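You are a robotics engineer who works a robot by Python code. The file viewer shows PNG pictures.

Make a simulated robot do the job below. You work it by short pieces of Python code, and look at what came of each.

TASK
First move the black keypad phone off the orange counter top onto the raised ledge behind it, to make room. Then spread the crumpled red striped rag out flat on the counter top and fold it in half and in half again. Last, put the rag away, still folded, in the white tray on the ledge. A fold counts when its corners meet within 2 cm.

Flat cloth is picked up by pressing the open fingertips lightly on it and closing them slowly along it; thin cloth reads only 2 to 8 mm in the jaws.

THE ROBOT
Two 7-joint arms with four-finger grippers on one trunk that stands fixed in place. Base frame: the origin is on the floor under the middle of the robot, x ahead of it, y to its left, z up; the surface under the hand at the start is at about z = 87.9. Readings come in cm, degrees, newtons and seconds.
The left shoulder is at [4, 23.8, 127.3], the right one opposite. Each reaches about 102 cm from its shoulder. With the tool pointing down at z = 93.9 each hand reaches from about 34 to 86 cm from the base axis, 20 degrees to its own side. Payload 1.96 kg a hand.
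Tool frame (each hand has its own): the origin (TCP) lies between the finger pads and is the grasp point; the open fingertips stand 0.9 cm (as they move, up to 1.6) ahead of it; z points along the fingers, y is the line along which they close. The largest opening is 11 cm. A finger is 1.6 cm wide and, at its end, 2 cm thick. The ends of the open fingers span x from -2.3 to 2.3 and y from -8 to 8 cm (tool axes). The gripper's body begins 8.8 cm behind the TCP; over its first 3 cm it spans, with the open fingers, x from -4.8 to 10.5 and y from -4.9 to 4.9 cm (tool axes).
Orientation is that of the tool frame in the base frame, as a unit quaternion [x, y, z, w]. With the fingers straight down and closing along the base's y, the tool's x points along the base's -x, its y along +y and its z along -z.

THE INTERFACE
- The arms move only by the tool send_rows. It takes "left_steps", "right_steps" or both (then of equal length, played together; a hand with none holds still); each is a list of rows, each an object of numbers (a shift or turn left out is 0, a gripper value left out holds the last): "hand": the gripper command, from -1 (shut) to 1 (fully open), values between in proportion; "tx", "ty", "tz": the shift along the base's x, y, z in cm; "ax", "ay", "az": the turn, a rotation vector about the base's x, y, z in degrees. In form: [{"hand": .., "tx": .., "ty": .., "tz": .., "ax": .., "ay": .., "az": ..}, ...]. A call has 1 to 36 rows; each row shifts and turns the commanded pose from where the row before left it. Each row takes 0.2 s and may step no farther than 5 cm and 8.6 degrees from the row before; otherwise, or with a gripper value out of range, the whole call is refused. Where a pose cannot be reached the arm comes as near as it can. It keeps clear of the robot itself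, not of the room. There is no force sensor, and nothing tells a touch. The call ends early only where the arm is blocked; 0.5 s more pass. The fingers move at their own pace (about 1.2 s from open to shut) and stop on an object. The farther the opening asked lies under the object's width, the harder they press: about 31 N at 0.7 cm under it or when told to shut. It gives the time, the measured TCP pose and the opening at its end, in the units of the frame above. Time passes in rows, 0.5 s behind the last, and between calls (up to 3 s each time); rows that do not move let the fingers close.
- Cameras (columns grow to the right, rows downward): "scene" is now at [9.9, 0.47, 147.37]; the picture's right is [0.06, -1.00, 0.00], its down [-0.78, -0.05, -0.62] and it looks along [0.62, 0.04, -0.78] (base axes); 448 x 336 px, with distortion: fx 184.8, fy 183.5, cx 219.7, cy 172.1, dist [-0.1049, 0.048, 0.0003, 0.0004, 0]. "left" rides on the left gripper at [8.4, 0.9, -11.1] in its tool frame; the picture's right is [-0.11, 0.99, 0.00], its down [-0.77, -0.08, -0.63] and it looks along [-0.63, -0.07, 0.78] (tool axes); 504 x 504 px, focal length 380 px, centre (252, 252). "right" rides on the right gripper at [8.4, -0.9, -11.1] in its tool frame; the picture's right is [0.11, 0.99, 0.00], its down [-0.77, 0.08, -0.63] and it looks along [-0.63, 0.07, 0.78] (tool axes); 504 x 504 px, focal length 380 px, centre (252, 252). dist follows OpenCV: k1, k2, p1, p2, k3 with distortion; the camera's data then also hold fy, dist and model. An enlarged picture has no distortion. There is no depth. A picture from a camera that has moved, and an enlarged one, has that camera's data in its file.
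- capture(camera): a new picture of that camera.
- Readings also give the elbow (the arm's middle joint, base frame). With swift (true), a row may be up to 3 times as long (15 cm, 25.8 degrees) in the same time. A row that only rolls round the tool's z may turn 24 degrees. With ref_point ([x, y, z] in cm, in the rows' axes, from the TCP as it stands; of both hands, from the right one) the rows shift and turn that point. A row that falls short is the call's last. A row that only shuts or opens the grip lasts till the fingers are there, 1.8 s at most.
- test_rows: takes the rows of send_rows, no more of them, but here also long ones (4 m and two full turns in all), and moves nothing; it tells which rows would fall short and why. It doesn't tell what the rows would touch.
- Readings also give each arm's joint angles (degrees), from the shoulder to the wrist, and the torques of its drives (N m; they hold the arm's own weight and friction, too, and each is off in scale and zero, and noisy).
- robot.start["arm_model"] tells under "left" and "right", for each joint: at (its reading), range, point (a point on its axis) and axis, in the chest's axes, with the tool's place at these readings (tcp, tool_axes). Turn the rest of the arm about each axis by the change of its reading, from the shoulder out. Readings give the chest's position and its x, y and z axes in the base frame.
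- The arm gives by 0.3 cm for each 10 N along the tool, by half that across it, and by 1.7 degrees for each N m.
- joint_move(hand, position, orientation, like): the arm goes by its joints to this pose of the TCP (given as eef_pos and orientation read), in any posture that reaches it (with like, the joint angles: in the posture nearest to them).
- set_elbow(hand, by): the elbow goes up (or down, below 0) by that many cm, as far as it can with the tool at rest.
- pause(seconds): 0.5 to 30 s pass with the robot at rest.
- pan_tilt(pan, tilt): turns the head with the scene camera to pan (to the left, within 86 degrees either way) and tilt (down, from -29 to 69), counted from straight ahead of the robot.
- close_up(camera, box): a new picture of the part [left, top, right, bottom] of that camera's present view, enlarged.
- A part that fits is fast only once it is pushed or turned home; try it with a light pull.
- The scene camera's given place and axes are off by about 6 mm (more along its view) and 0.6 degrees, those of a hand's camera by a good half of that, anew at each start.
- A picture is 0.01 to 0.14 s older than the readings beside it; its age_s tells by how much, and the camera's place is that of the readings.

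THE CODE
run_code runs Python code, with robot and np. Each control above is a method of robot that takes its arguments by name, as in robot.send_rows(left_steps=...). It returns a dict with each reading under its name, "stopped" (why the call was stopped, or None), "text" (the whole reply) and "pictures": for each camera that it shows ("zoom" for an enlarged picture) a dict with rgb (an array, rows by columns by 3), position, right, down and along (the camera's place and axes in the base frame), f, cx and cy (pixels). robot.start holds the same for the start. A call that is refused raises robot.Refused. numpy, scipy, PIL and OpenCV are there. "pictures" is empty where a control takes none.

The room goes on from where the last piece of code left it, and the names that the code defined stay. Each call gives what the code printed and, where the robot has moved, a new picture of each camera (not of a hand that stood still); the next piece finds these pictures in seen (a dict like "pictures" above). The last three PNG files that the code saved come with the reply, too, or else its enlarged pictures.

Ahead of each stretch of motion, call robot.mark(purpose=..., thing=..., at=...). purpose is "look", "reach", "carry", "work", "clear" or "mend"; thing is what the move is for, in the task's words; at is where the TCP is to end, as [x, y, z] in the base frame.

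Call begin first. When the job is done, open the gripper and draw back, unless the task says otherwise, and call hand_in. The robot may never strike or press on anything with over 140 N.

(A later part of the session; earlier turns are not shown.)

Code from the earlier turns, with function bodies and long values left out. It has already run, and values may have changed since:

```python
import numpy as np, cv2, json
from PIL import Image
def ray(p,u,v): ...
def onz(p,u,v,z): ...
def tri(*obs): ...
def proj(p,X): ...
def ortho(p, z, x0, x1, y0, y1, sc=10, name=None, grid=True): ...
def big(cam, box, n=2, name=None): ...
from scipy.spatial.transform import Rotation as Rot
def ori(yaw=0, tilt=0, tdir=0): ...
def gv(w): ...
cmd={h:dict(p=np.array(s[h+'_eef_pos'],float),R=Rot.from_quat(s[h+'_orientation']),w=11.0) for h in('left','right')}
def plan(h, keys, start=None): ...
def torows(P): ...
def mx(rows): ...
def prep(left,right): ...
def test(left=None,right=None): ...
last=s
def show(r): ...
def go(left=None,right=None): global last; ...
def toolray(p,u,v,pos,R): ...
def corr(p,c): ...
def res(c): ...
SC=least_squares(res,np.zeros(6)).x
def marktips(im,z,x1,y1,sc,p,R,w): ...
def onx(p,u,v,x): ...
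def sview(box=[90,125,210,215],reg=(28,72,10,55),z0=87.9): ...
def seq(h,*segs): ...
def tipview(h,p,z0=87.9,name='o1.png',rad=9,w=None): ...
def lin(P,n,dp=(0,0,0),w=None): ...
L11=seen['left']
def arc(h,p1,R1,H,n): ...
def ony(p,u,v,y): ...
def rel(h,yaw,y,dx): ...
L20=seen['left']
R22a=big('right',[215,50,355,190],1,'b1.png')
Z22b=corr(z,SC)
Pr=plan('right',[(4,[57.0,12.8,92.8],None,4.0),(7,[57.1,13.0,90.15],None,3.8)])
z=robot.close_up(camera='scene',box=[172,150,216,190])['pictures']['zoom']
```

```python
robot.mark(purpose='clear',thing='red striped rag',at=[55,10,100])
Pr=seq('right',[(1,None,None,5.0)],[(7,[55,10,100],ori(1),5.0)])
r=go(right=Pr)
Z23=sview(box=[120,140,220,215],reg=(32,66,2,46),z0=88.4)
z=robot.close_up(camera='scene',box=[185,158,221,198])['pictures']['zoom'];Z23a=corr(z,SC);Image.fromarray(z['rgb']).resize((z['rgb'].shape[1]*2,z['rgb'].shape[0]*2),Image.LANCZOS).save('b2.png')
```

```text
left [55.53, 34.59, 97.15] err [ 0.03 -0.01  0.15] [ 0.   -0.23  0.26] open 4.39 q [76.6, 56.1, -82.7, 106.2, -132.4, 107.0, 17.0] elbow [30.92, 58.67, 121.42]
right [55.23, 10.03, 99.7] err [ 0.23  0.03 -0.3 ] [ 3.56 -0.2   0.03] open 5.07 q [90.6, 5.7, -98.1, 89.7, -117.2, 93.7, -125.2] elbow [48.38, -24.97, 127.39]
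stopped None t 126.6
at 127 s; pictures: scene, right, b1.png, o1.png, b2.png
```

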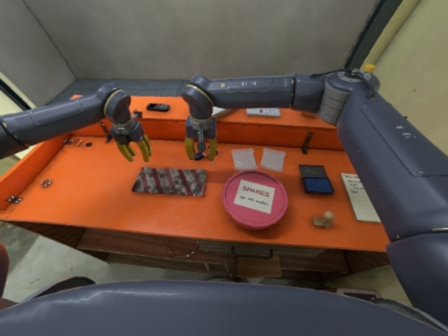

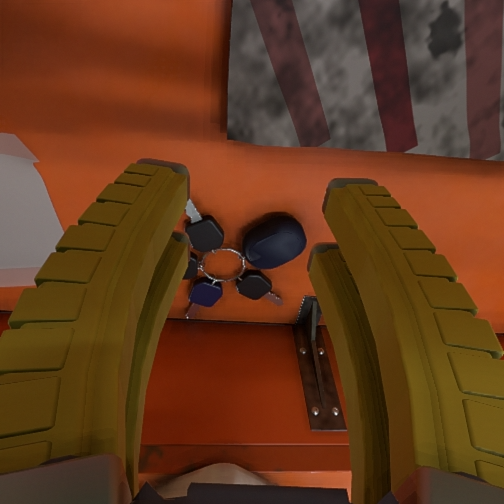

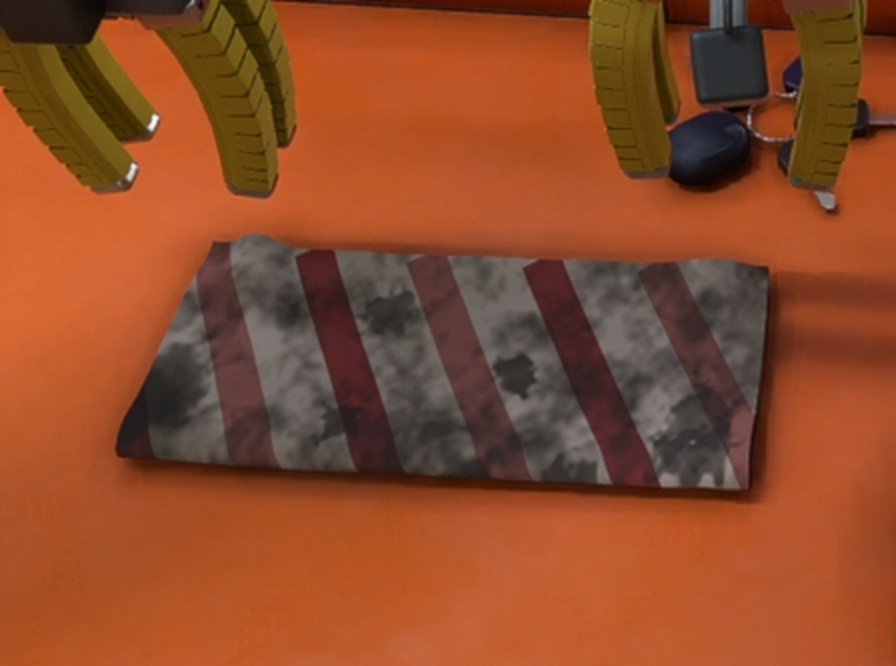

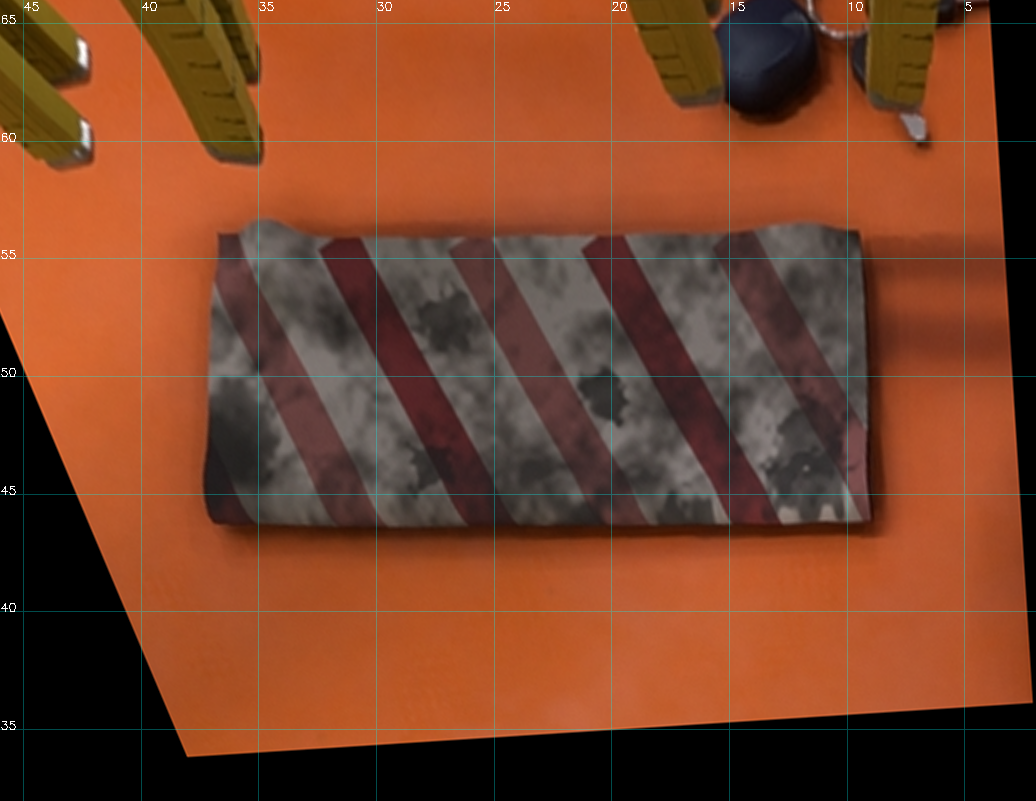

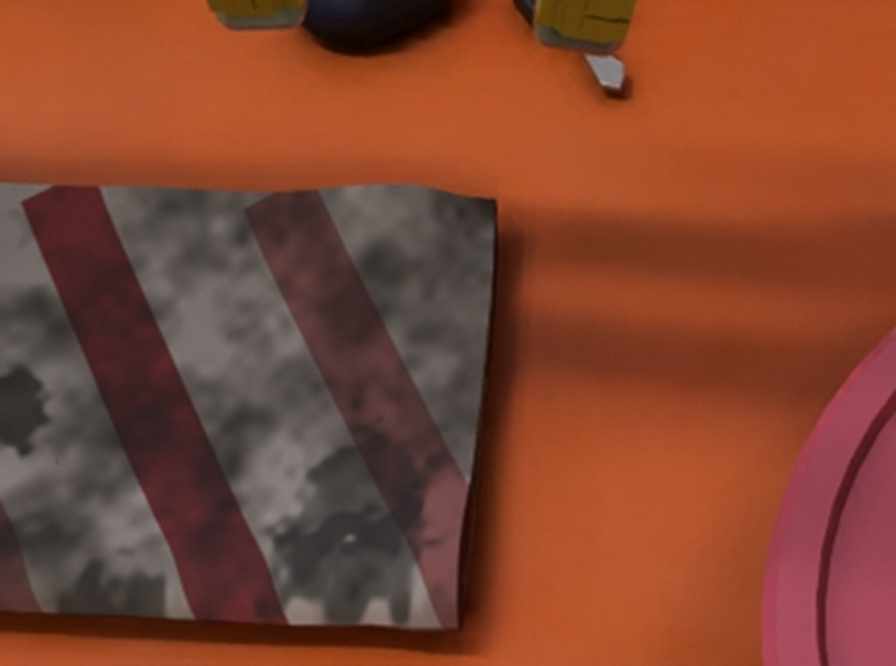

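```python
cmd['right']=dict(p=np.array(last['right_eef_pos']),R=Rot.from_quat(last['right_orientation']),w=5.0)
robot.mark(purpose='reach',thing='red striped rag',at=[51.2,33.7,89.6])
kl=[(3,None,None,None),(11,[51.2,33.6,92.6],ori(180),4.4)]
kr=[(4,[54,3,106.5],None,6),(13,[48,-22,116],ori(0),8)]
t=test(left=kl,right=kr)
if 'every row' in t['text']:
    r=go(left=kl,right=kr)
    L24=robot.capture(camera='left')['pictures']['left']
    tipview('left',L24,z0=88.45,name='o2.png')
    Z24=sview(box=[120,140,220,215],reg=(32,66,2,46),z0=88.4)
```

```text
{'left_steps': (13, (np.float64(1.14), np.float64(0.18))), 'right_steps': (13, (np.float64(4.08), np.float64(0.62)))}
every row is in reach
left [51.31, 33.65, 92.68] err [0.11 0.05 0.08] [ 0.11 -0.34  0.34] open 4.47 q [70.7, 58.2, -82.9, 113.0, -135.3, 102.7, 23.0] elbow [28.94, 59.59, 119.3]
right [48.0, -22.0, 116.08] err [0.   0.   0.08] [ 0.11  0.11 -0.11] open 8.01 q [111.4, 46.7, -98.9, 120.5, -108.3, 107.5, -141.7] elbow [34.95, -54.03, 139.07]
stopped None t 129.9
at 130 s; pictures: scene, right, left, o2.png, b1.png, o1.png
```

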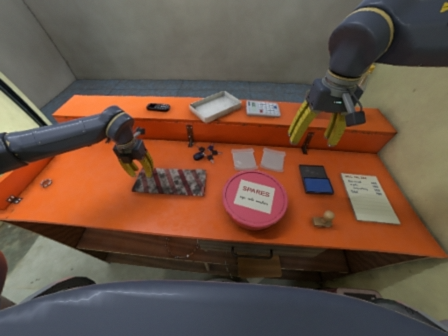

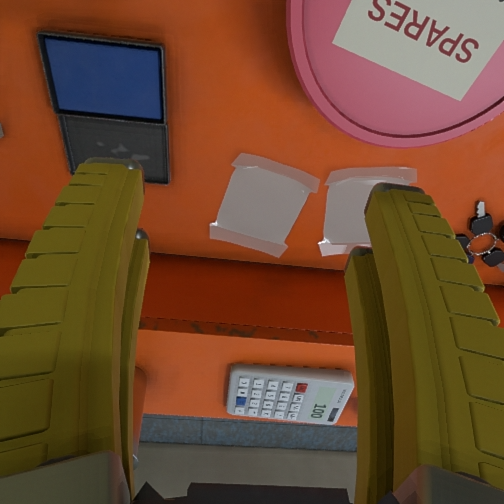

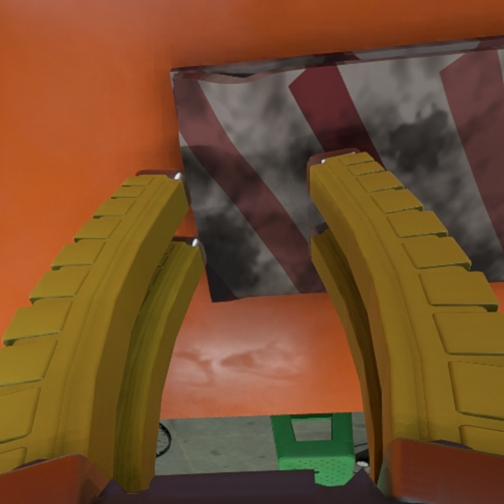

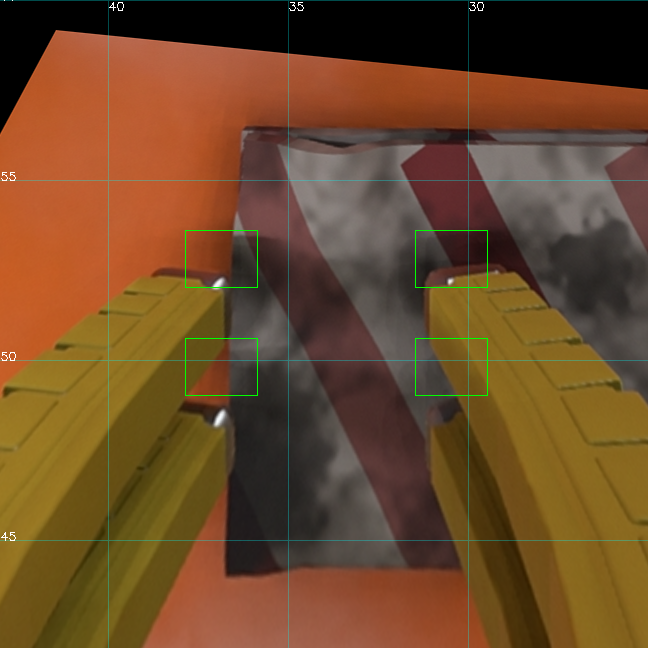

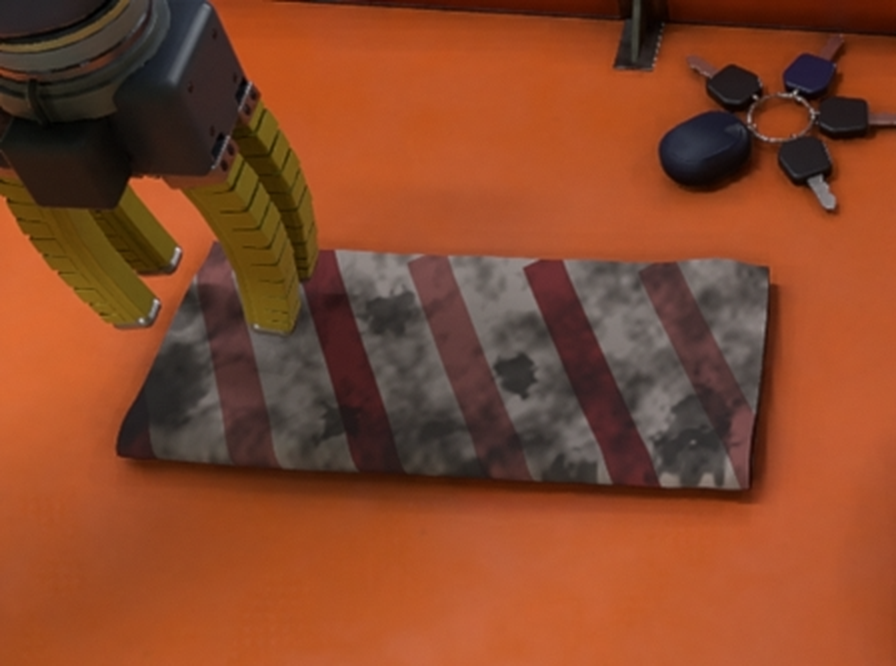

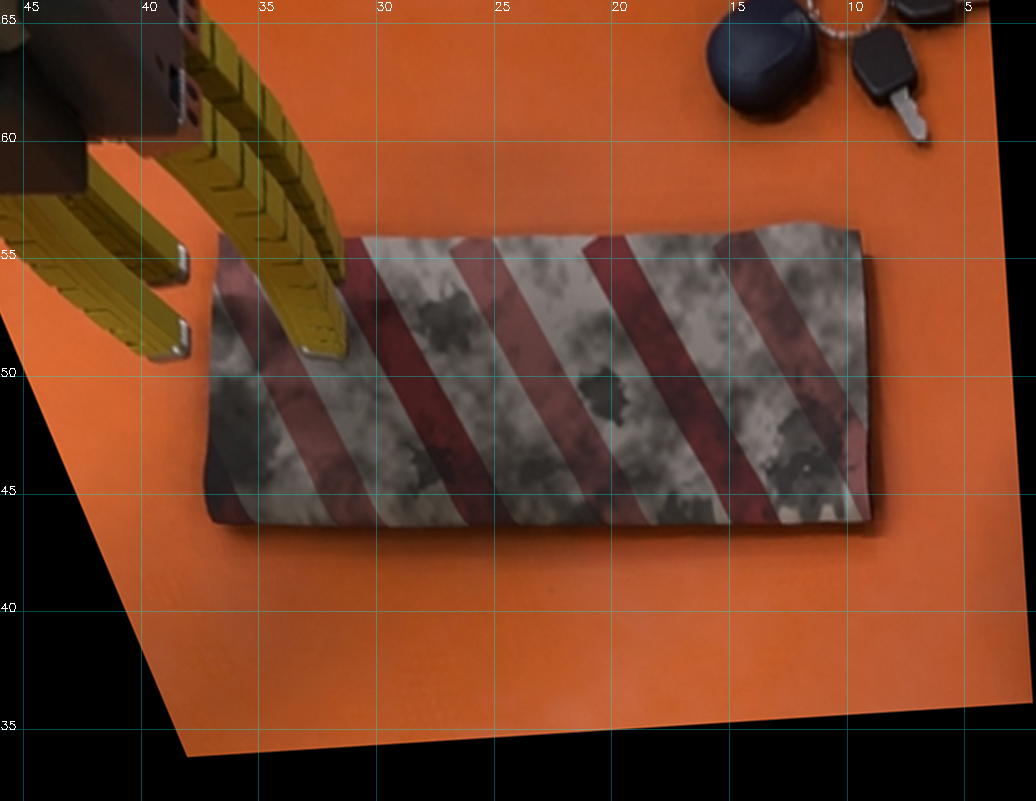

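```python
Pl=plan('left',[(4,[51.2,33.45,89.35],None,None)])
lin(Pl,7,(0,-1.4,0.1),0);lin(Pl,1)
r=go(left=Pl)
print(r['left_joint torques'])
L25=big('left',[120,40,400,320],2,'b2.png')
Z25=sview(box=[120,140,220,215],reg=(32,66,2,46),z0=88.4)
```

```text
left [51.33, 32.24, 89.77] err [0.13 0.19 0.32] [-0.   -0.11  0.11] open 0.71 q [67.8, 56.1, -83.4, 111.9, -137.0, 100.5, 25.1] elbow [29.51, 58.66, 117.37]
right [47.99, -21.98, 116.08] err [-0.01  0.02  0.08] [-0.    0.11 -0.11] open 8.01 q [111.4, 46.7, -98.9, 120.5, -108.3, 107.5, -141.7] elbow [34.95, -54.03, 139.07]
stopped None t 132.8
[22.61, 6.29, 9.98, 2.61, -0.25, 0.16, -0.08]
at 133 s; pictures: scene, left, b2.png, b1.png, o1.png
```

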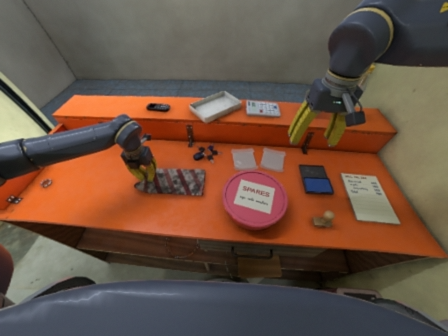

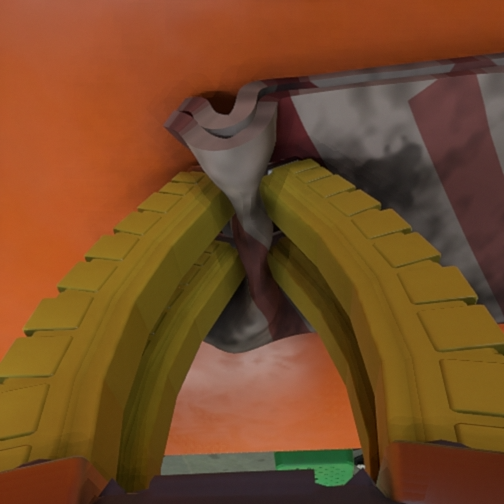

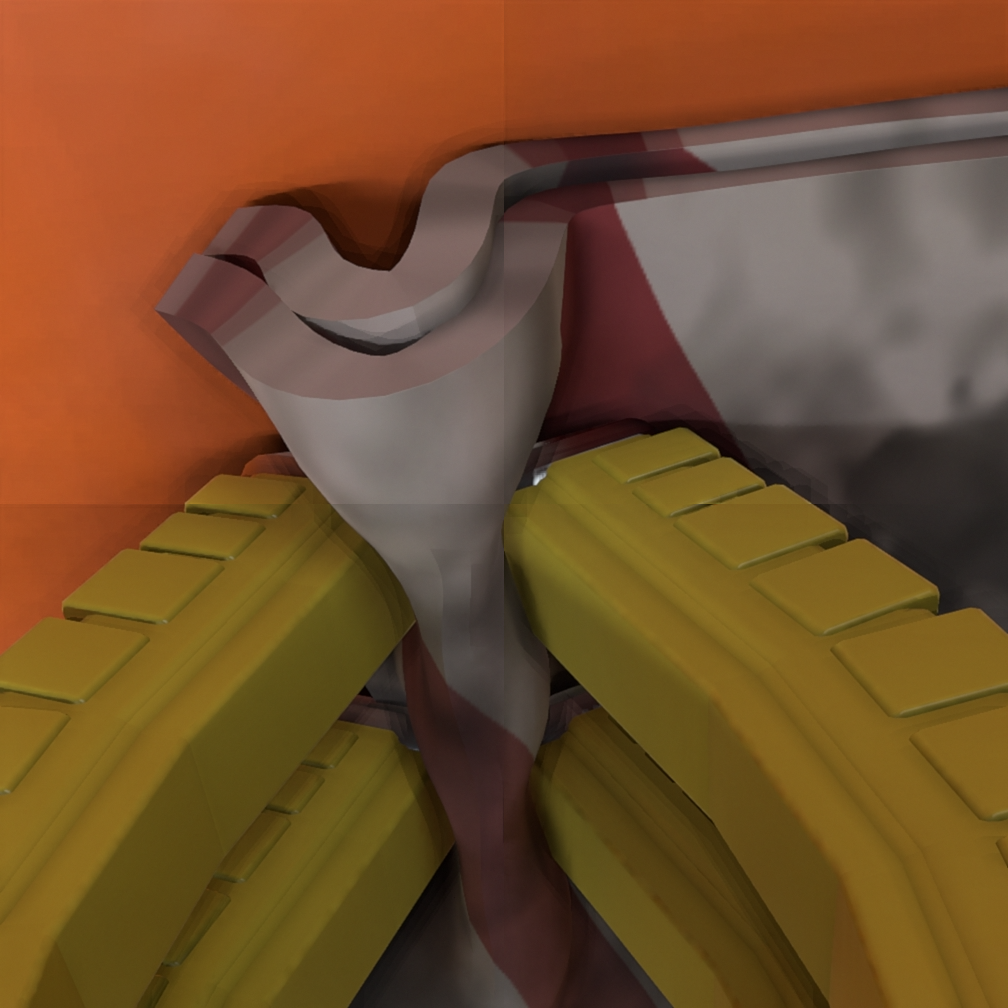

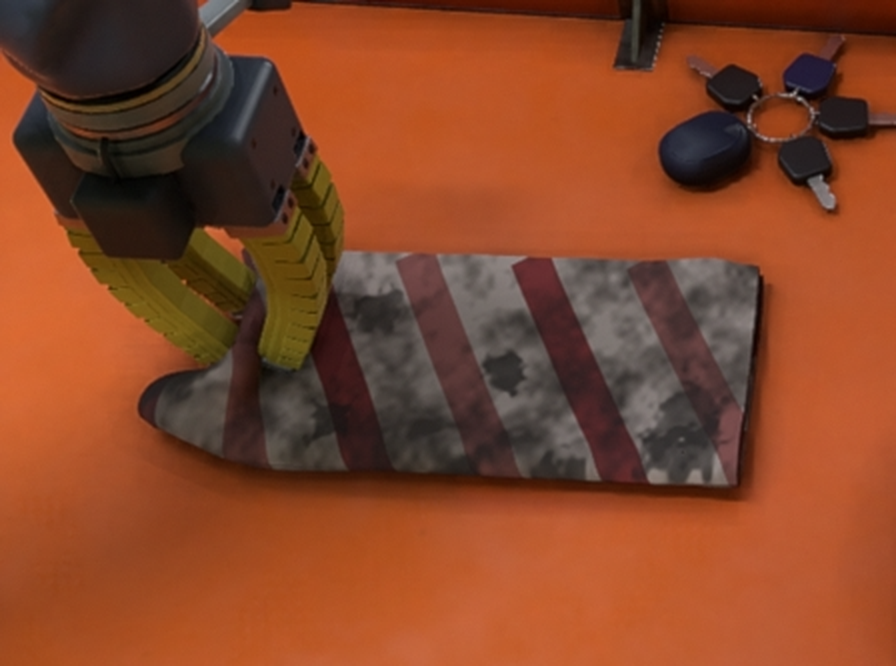

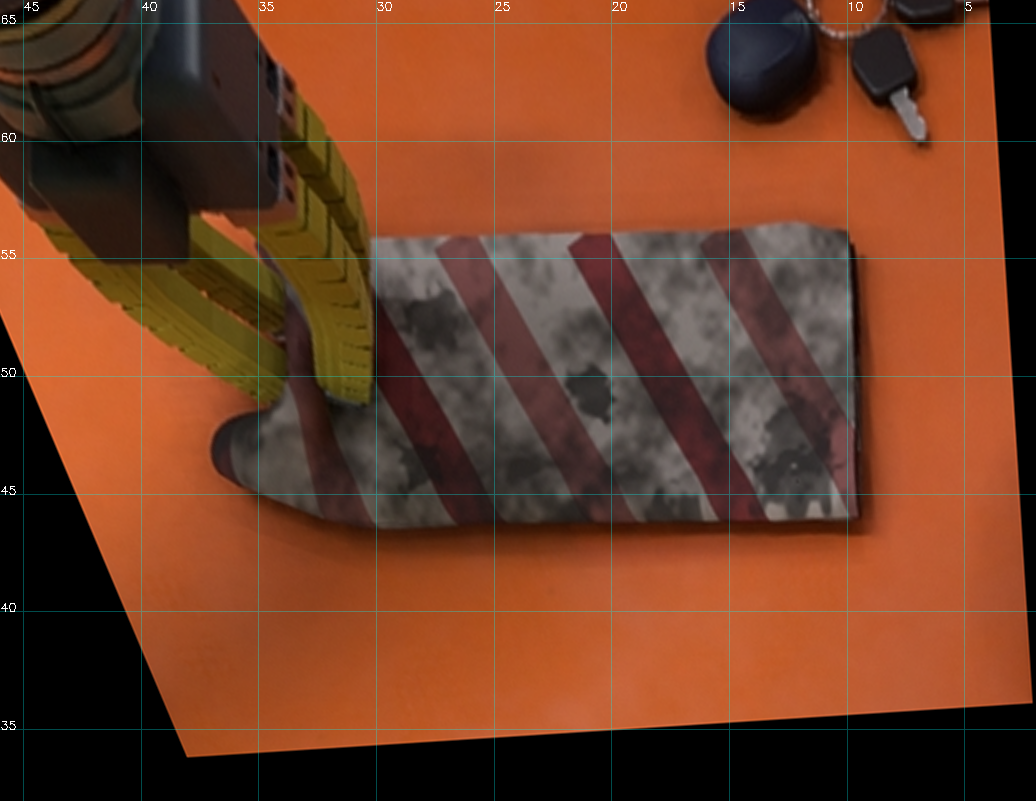

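```python
robot.mark(purpose='work',thing='red striped rag',at=[51.2,15.8,91.7])
Pl=arc('left',[51.25,15.8,91.6],ori(180,25,90),6.6,18)
t=test(left=Pl)
if 'every row' in t['text']:
    r=go(left=Pl)
    L26=robot.capture(camera='left')['pictures']['left']
    L26b=big('left',[40,20,460,300],2,'b2.png')
    Z26=sview(box=[150,145,230,205],reg=(36,66,0,33),z0=88.4)
```

```text
{'left_steps': (18, (np.float64(1.71), np.float64(2.55)))}
every row is in reach
left [51.37, 15.89, 91.63] err [0.12 0.09 0.03] [-0.04 -0.16  0.2 ] open 0.63 q [84.2, 23.9, -105.9, 107.1, -145.4, 123.1, 43.0] elbow [45.34, 38.82, 122.15]
right [47.99, -21.98, 116.08] err [-0.01  0.02  0.08] [-0.    0.11 -0.11] open 8.01 q [111.4, 46.6, -98.9, 120.5, -108.3, 107.5, -141.7] elbow [34.95, -54.03, 139.07]
stopped None t 136.8
at 137 s; pictures: scene, left, b2.png, b1.png, o1.png
```

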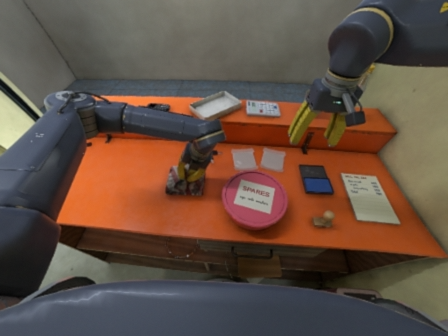

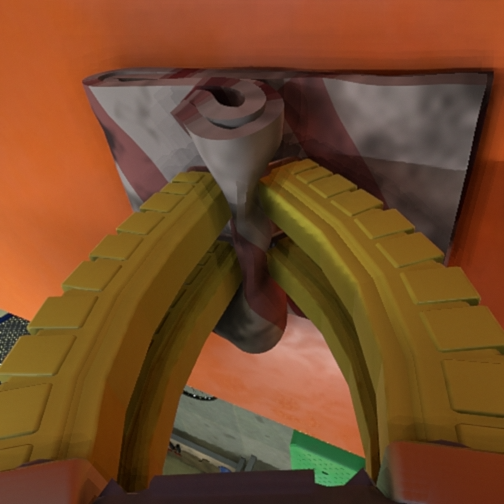

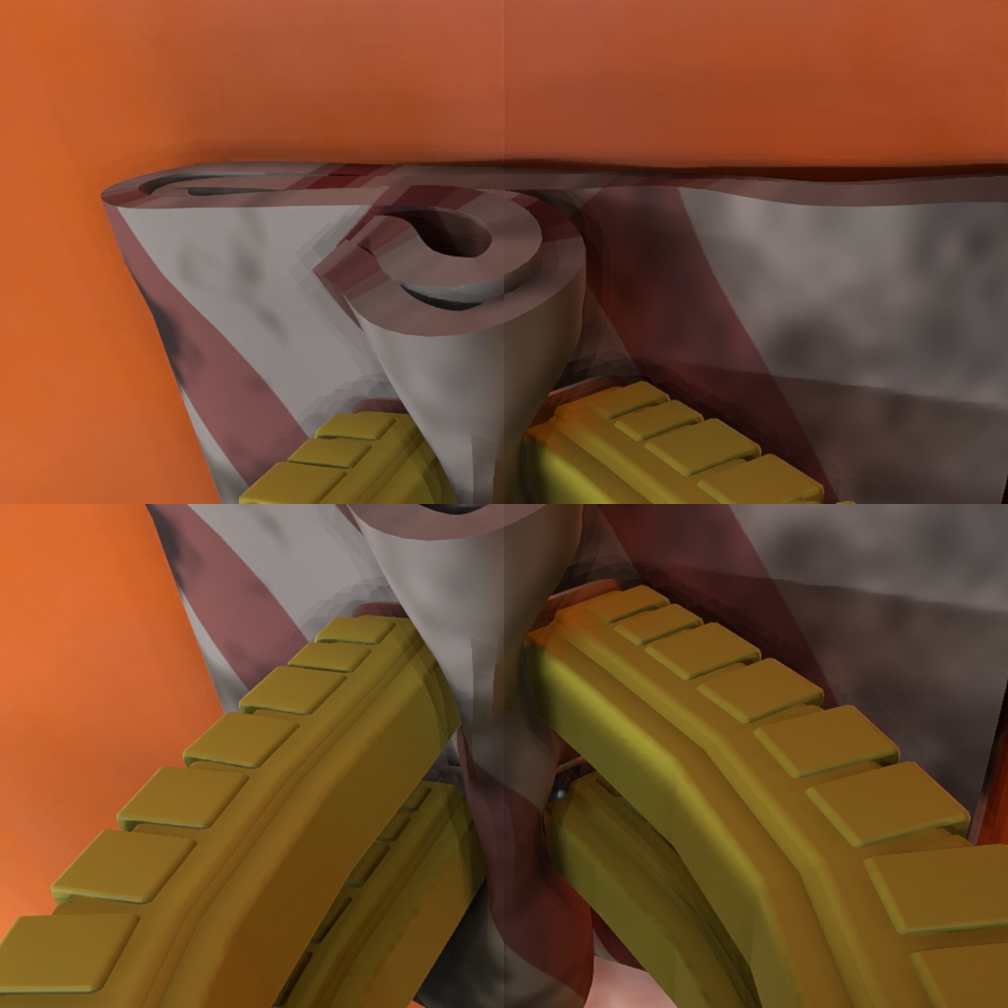

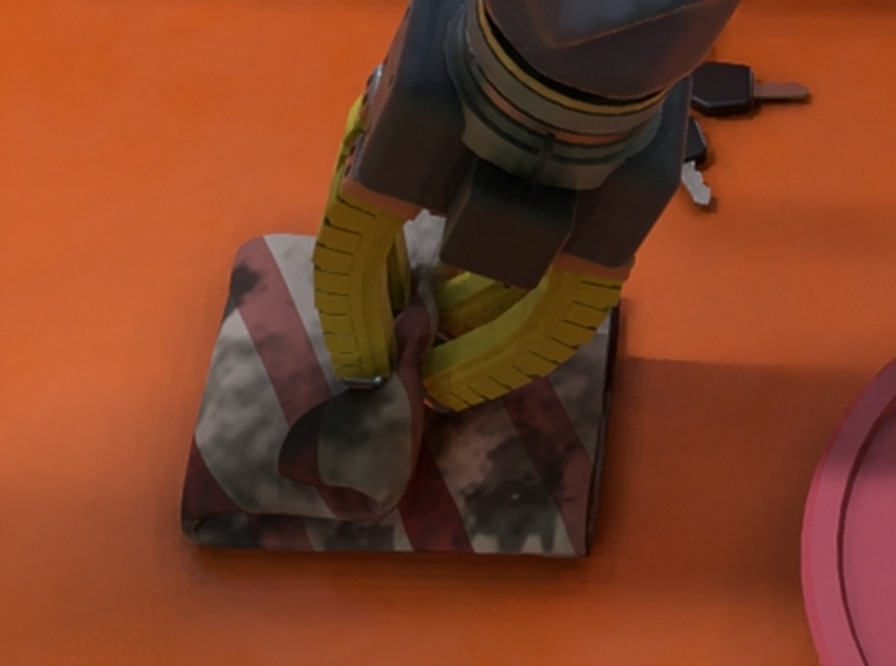

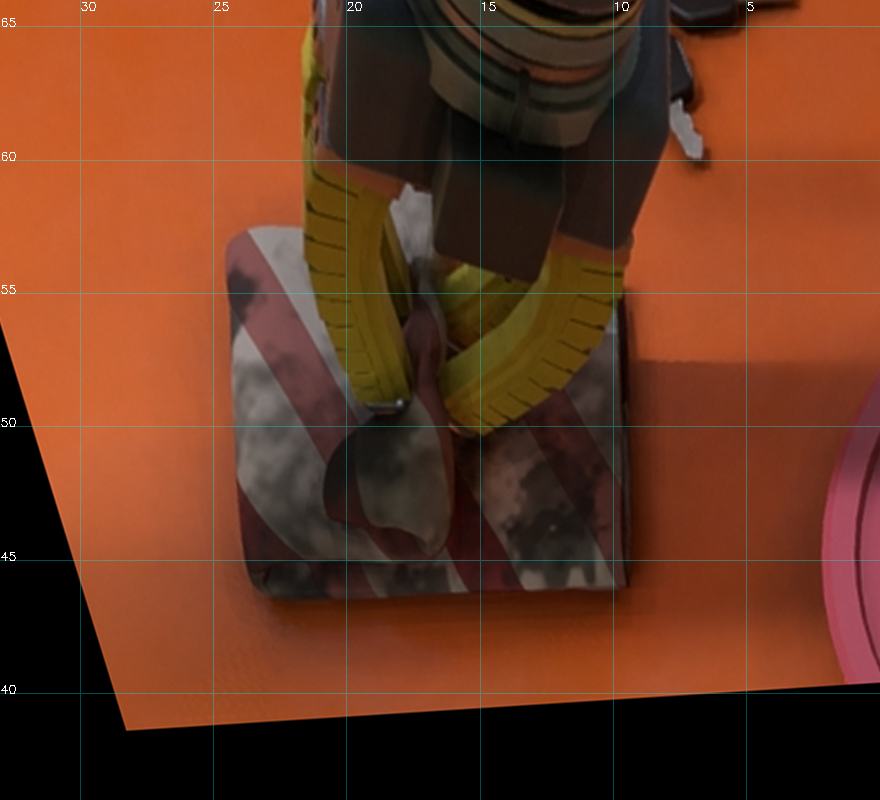

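```python
L26a=big('left',[70,30,300,160],1,'b1.png');L26c=big('left',[404,30,504,130],1,'b2.png')
for x in(55.9,56.2): print('crease',onx(L26,82,80,x),'corner',onx(L26,492,74,x))
print(onz(L26,82,80,88.8),onz(L26,492,74,88.4),onz(L26,496,71,88.0))
print('scene crease',onz(Z26,91,262,88.7),onz(Z26,118,125,89.0),'end',onz(Z26,293,277,88.3),onz(Z26,310,150,88.0))
```

```text
crease [55.9  25.23 88.39] corner [55.9   9.49 86.74]
crease [56.2  24.1  89.38] corner [56.2   9.58 87.85]
[56.02 24.77 88.8 ] [56.35  9.62 88.4 ] [56.32  9.51 88.  ]
scene crease [44.17 23.48 88.7 ] [56.11 24.33 89.  ] end [44.1  9.5 88.3] [55.4   9.63 88.  ]
at 137 s; pictures: b1.png, b2.png
```

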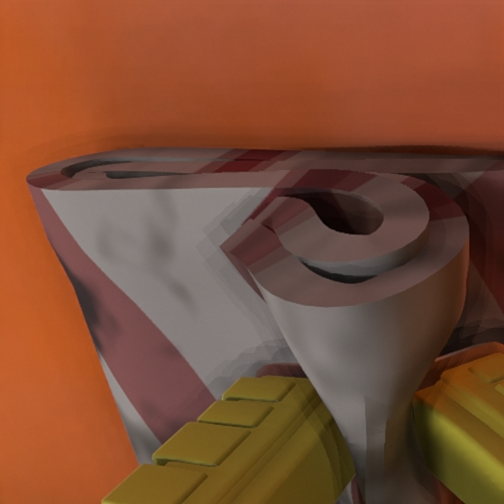

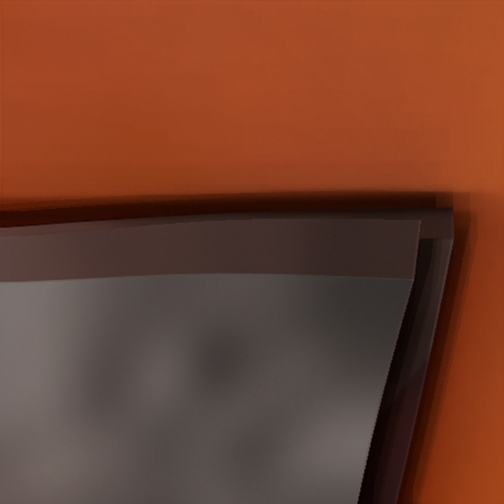

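```python
for z in(89.2,89.6): print(z,'D1 start',onz(L26a,258,187,z),'D1 end',onz(L26a,322,180,z),'P1 end',onz(L26a,48,189,z))
# material places of the stripes on the far hem, from the flat pictures
print('flat: A',onz(L11,372,75,88.1),'P1',onz(L11,84,16,88.1),onz(L11,98,19,88.1))
print('L20: B',onz(L20,172,115,88.1),'D1',onz(L20,283,106,88.1),onz(L20,317,103,88.1),'P1',onz(L20,408,95,88.1),onz(L20,435,93,88.1))
Image.fromarray(L26a['rgb'][100:330,150:504]).resize((1062,690),Image.LANCZOS).save('b1.png')
```

```text
89.2 D1 start [56.06 19.12 89.2 ] D1 end [56.2  17.88 89.2 ] P1 end [55.91 23.86 89.2 ]
89.6 D1 start [56.18 18.83 89.6 ] D1 end [56.32 17.63 89.6 ] P1 end [56.04 23.42 89.6 ]
flat: A [57.89  9.09 88.1 ] P1 [57.79 24.78 88.1 ] [57.79 24.08 88.1 ]
L20: B [55.92 36.26 88.1 ] D1 [55.89 30.95 88.1 ] [55.89 29.35 88.1 ] P1 [55.9  25.15 88.1 ] [55.88 23.92 88.1 ]
at 137 s; pictures: b1.png
```

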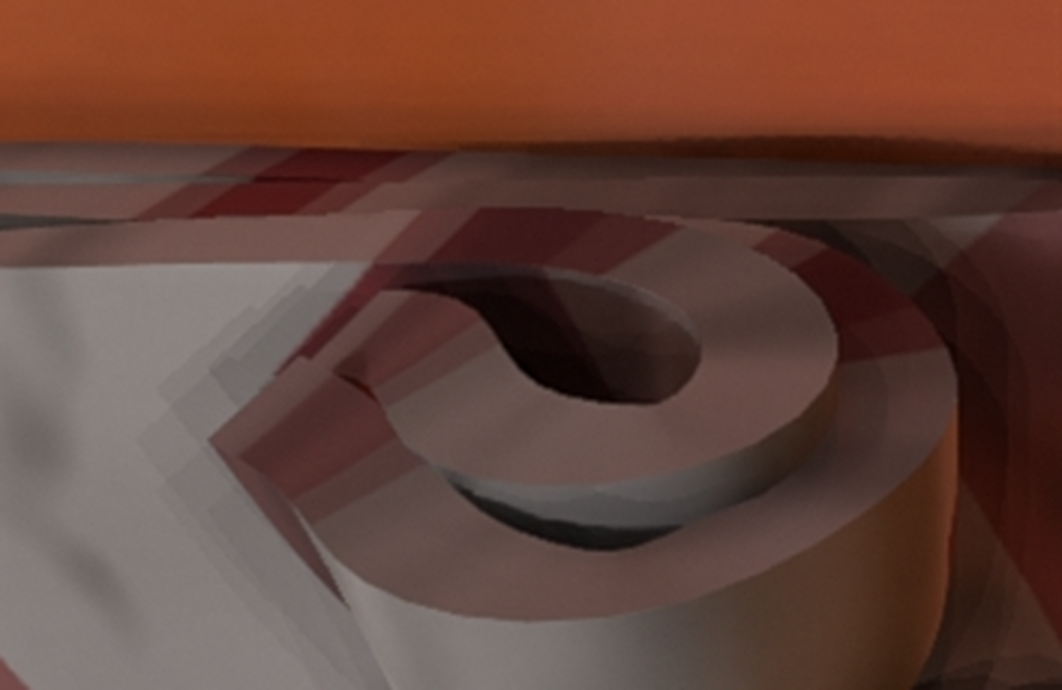

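```python
r=go(left=[(3,[51.25,15.1,92.7],None,0),(6,[51.25,14.3,92.2],None,0)])
L27=robot.capture(camera='left')['pictures']['left']
L27a=big('left',[50,20,300,170],1,'b1.png');L27c=big('left',[380,20,504,144],1,'b2.png')
```

```text
left [51.21, 14.36, 92.25] err [-0.04  0.06  0.05] [-0.18 -0.16  0.2 ] open 0.63 q [84.8, 22.0, -105.4, 106.4, -144.6, 123.9, 43.5] elbow [45.89, 37.44, 122.61]
right [48.0, -21.98, 116.08] err [0.   0.02 0.08] [-0.    0.11 -0.11] open 8.01 q [111.4, 46.6, -98.9, 120.5, -108.3, 107.5, -141.7] elbow [34.95, -54.03, 139.07]
stopped None t 138.4
at 138 s; pictures: scene, left, b1.png, b2.png
```

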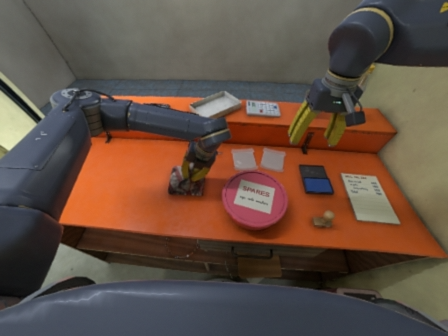

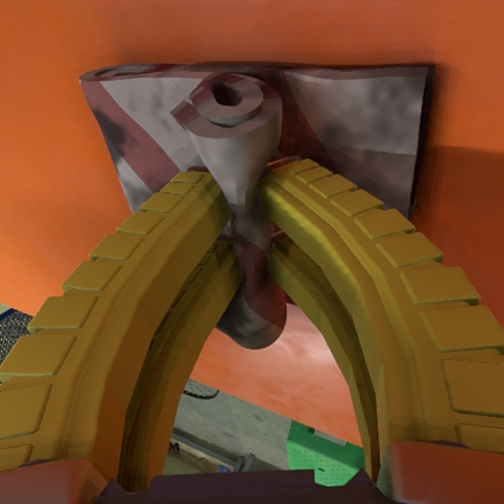

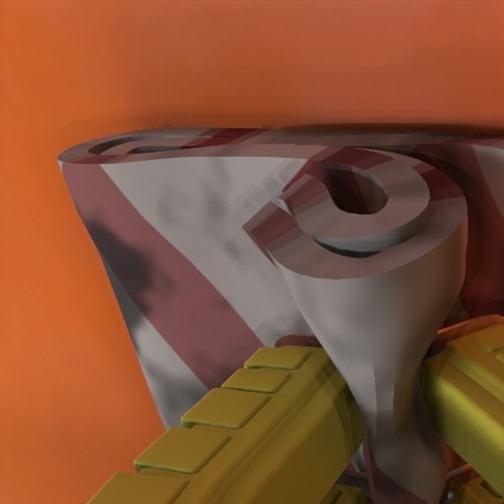

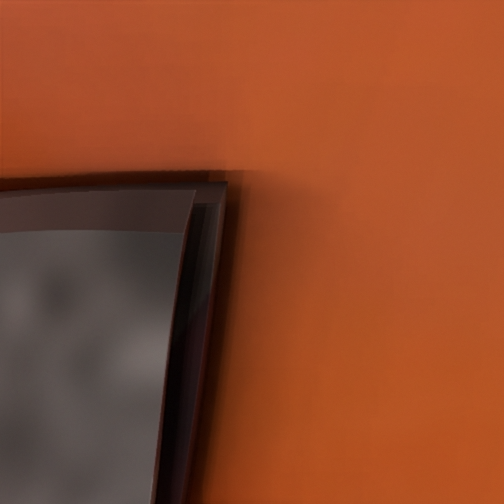

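```python
print('A',onz(L27c,226,203,88.0),'D',onz(L27c,185,233,88.6))
for z in(89.6,90.0): print(z,'P1 end',onz(L27a,102,164,z),'D1 start',onz(L27a,303,160,z),'ext',onz(L27a,58,159,z-0.7))
print('before: P1 end',onz(L26a,48,189,89.6),'ext',onz(L26a,27,179,88.9))
```

```text
A [56.08  9.49 88.  ] D [56.03  9.71 88.6 ]
89.6 P1 end [55.94 22.15 89.6 ] D1 start [56.11 17.22 89.6 ] ext [55.81 24.17 88.9 ]
90.0 P1 end [56.06 21.72 90.  ] D1 start [56.23 16.96 90.  ] ext [55.93 23.71 89.3 ]
before: P1 end [56.04 23.42 89.6 ] ext [55.99 24.66 88.9 ]
at 138 s; pictures: none, as the robot has not moved
```

```python
robot.mark(purpose='clear',thing='red striped rag',at=[51.2,11,100])
Pl=seq('left',[(1,None,None,2.4)],[(3,[51.25,12.9,92.6],ori(180,15,90),3.9),(6,[51.25,11.0,92.7],ori(180,5,90),4.4),(8,[51.25,10.2,95],ori(180,1,90),4.6),(12,[52,12,101],ori(180),5.5)])
r=go(left=Pl)
L28=robot.capture(camera='left')['pictures']['left']
Z28=sview(box=[155,150,225,203],reg=(36,66,0,33),z0=89.2)
```

```text
left [52.0, 12.14, 101.16] err [0.   0.14 0.16] [ 0.23 -0.34  0.11] open 5.64 q [82.0, 33.1, -84.6, 113.3, -134.2, 114.8, 41.9] elbow [42.81, 45.25, 122.14]
right [48.0, -21.99, 116.08] err [0.   0.01 0.08] [ 0.11  0.11 -0.11] open 8.01 q [111.4, 46.7, -98.9, 120.5, -108.3, 107.5, -141.7] elbow [34.95, -54.03, 139.07]
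stopped None t 142.0
at 142 s; pictures: scene, left, b1.png, o1.png
```

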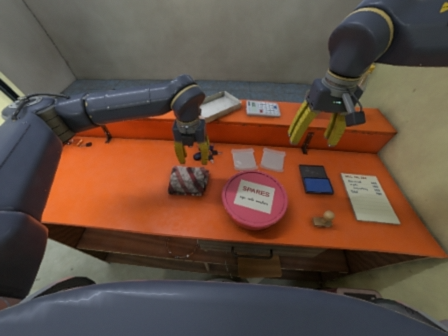

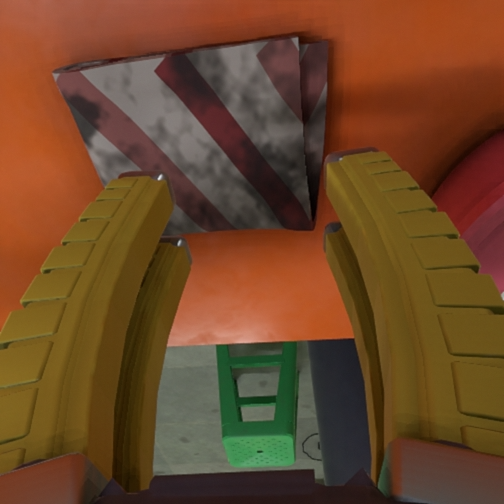

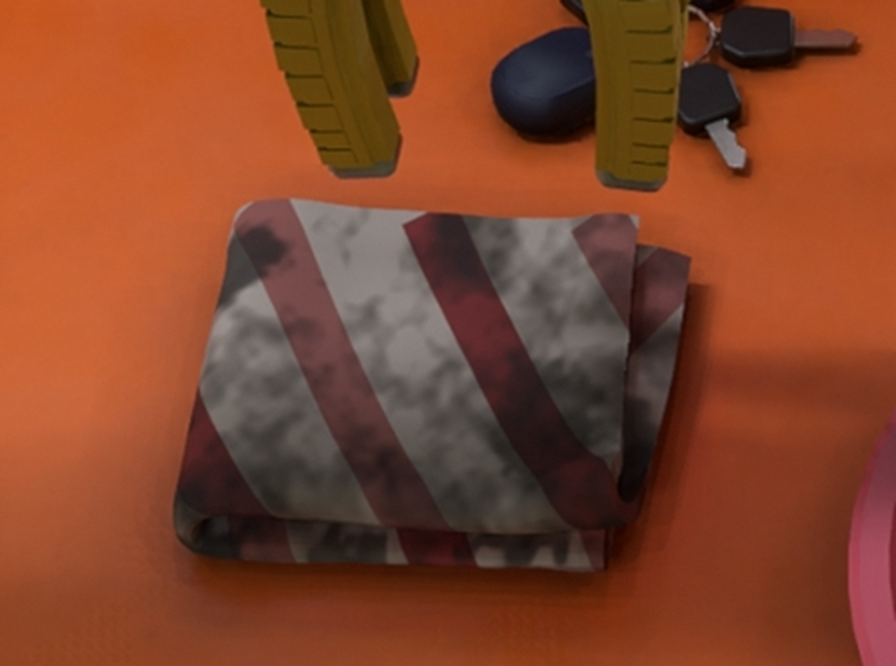

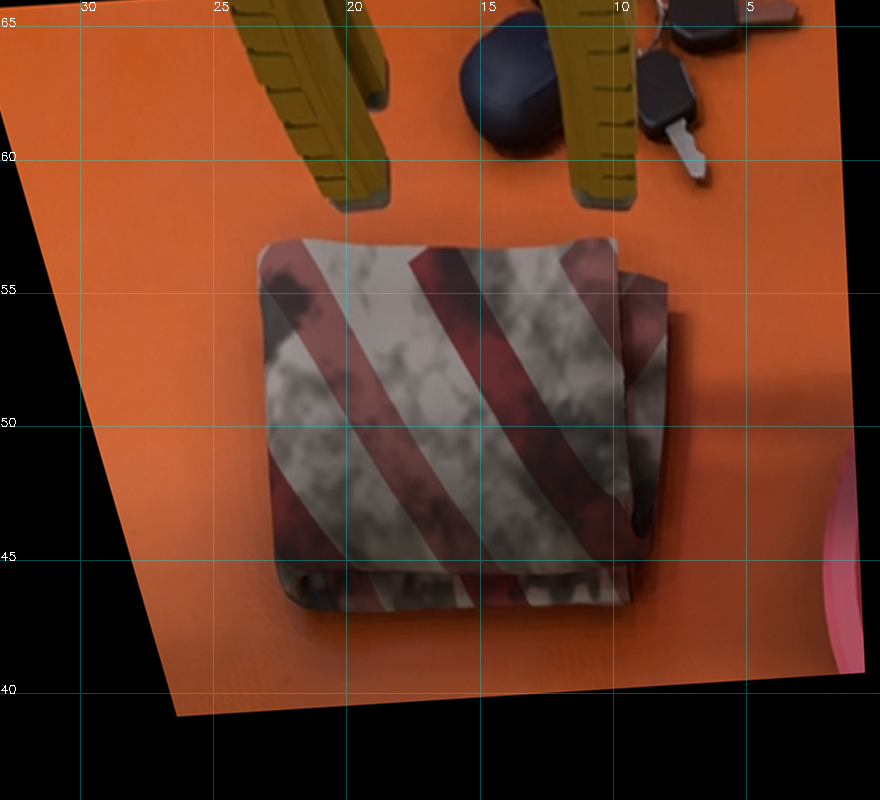

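```python
L28a=big('left',[260,15,350,105],1,'b1.png')
z=robot.close_up(camera='scene',box=[194,160,216,176.4])['pictures']['zoom'];Z28a=corr(z,SC);Image.fromarray(z['rgb']).resize((z['rgb'].shape[1]*2,z['rgb'].shape[0]*2),Image.LANCZOS).save('b2.png')
print('B',tri((L28,299,39),(Z28,319.5,107.5)),'C',tri((L28,329,42),(Z28,345.5,128.5)))
print('crease far',tri((L28,56,74),(Z28,119,105)),'near tube',tri((L28,313,229),(Z28,316,260)))
```

```text
B (array([56.38,  9.53, 90.08]), [0.2, 0.2]) C (array([55.82,  7.8 , 88.73]), [0.22, 0.22])
crease far (array([55.99, 22.93, 89.63]), [0.18, 0.18]) near tube (array([44.51,  8.61, 90.27]), [0.05, 0.05])
at 142 s; pictures: b1.png, b2.png
```

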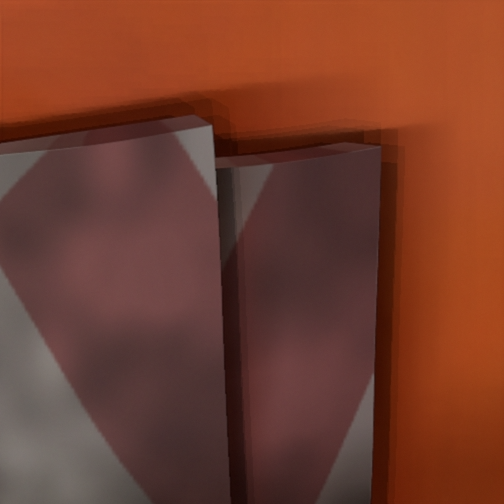

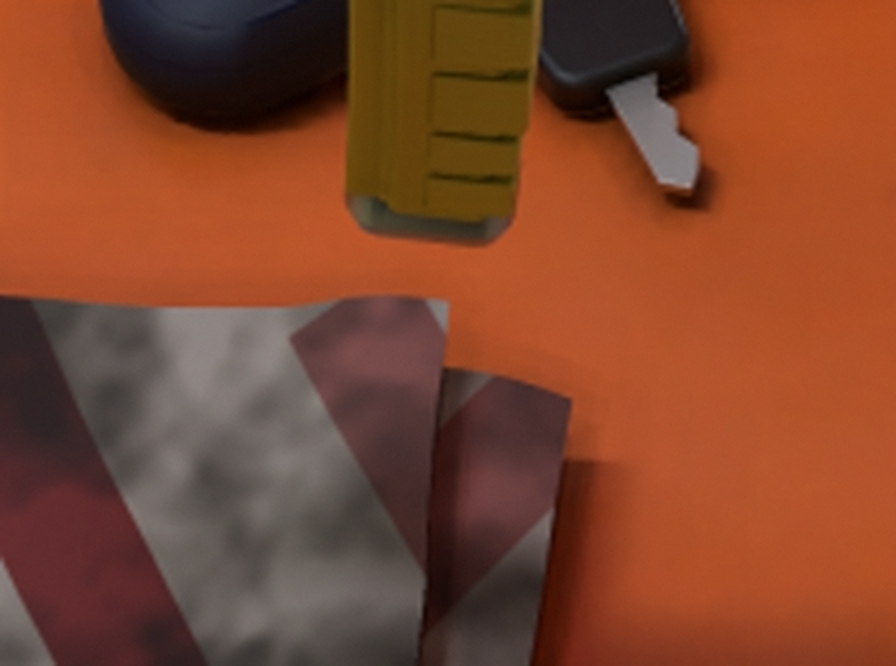

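```python
print('lower tube end then/now',onz(Z26,293,277,88.2),onz(Z28,303,285,88.2))
for z in(88.6,88.9,89.2): print('C',onz(L28a,381,147,z),'under edge',onz(L28a,347,141,z-0.55))
for z in(89.8,90.1): print('B',onz(L28a,211,125,z))
print('B',tri((L28a,211,125),(Z28a,224.5,151)),'C',tri((L28a,381,147),(Z28a,286,200)))
print('A',onz(L27c,226,203,88.05),onz(L26c,454,238,88.05),'D',onz(L27c,185,233,88.65),onz(L26c,415,281,88.65))
```

```text
lower tube end then/now [44.16  9.52 88.2 ] [43.98  9.43 88.2 ]
C [55.9   7.62 88.6 ] under edge [55.88  7.88 88.05]
C [55.95  7.67 88.9 ] under edge [55.94  7.92 88.35]
C [56.01  7.71 89.2 ] under edge [55.99  7.96 88.65]
B [56.46  9.37 89.8 ]
B [56.52  9.4  90.1 ]
B (array([56.45,  9.57, 89.96]), [0.19, 0.19]) C (array([55.86,  7.83, 88.67]), [0.2, 0.2])
A [56.1   9.48 88.05] [56.17  9.51 88.05] D [56.04  9.71 88.65] [56.11  9.69 88.65]
at 142 s; pictures: none, as the robot has not moved
```

```python
robot.mark(purpose='look',thing='red striped rag',at=[57,10,95.5])
r=go(left=[(6,[57,10,95.5],None,7.0)])
L29=robot.capture(camera='left')['pictures']['left']
print(proj(L29,[56,9,88.8]))
u,v=proj(L29,[56,9.2,88.8])
L29a=big('left',[u-50,v-50,u+50,v+50],2,'b1.png')
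```

```text
left [57.12, 10.14, 95.53] err [0.12 0.14 0.03] [ 0.11 -0.11  0.11] open 7.08 q [78.2, 28.3, -86.7, 101.2, -135.9, 109.2, 37.6] elbow [43.71, 41.88, 119.08]
right [48.0, -21.98, 116.08] err [0.   0.02 0.08] [-0.    0.11 -0.11] open 8.01 q [111.4, 46.7, -98.9, 120.5, -108.3, 107.5, -141.7] elbow [34.95, -54.03, 139.07]
stopped None t 143.8
[277.07 176.73]
at 144 s; pictures: scene, left, b1.png
```

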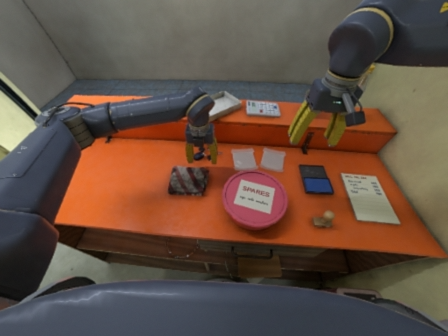

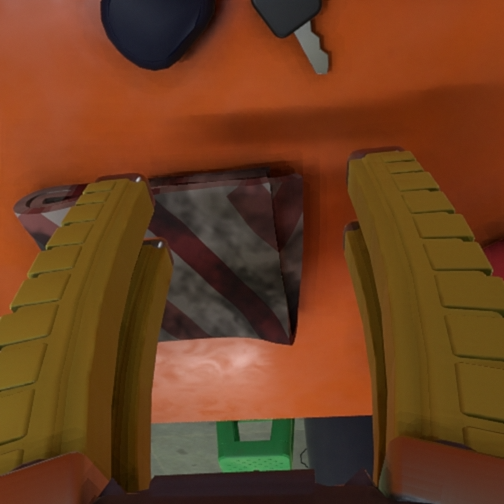

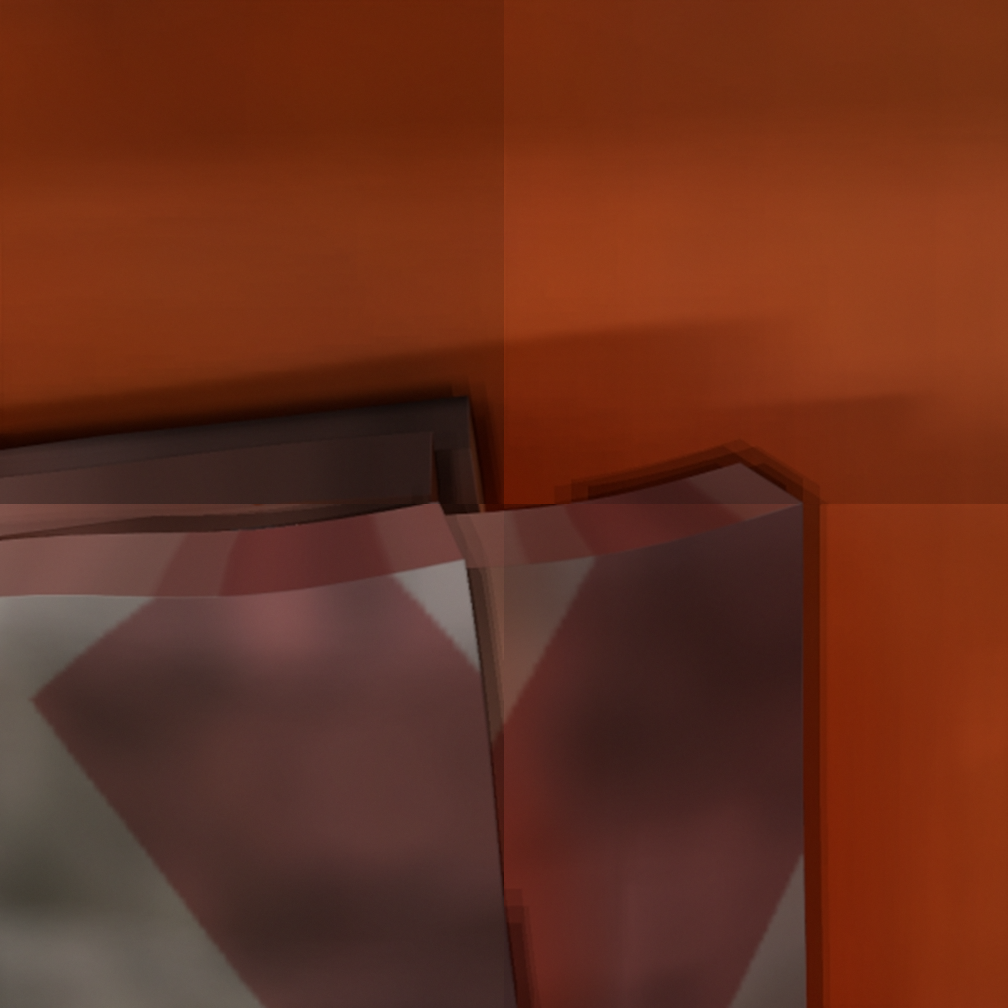

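```python
print('B top',tri((L29a,465,559),(L28a,211,125)),'C top',tri((L29a,803,502),(L28a,381,147)))
K=dict(A=onz(L29a,469,422,87.8),D=onz(L29a,434,467,88.38),C=onz(L29a,771,482,88.5),B=onz(L29a,452,531,89.75))
print(K)
import itertools
for a,b in itertools.combinations(K,2): print(a,b,round(np.linalg.norm((K[a]-K[b])[:2]),2),round(np.linalg.norm(K[a]-K[b]),2))
```

```text
B top (array([56.56,  9.42, 90.37]), [0.0, 0.0]) C top (array([55.98,  7.69, 89.04]), [0.0, 0.0])
{'A': array([55.97,  9.35, 87.8 ]), 'D': array([56.03,  9.55, 88.38]), 'C': array([55.82,  7.8 , 88.5 ]), 'B': array([56.38,  9.47, 89.75])}
A D 0.21 0.62
A C 1.56 1.71
A B 0.42 2.0
D C 1.76 1.77
D B 0.36 1.42
C B 1.76 2.16
at 144 s; pictures: none, as the robot has not moved
```

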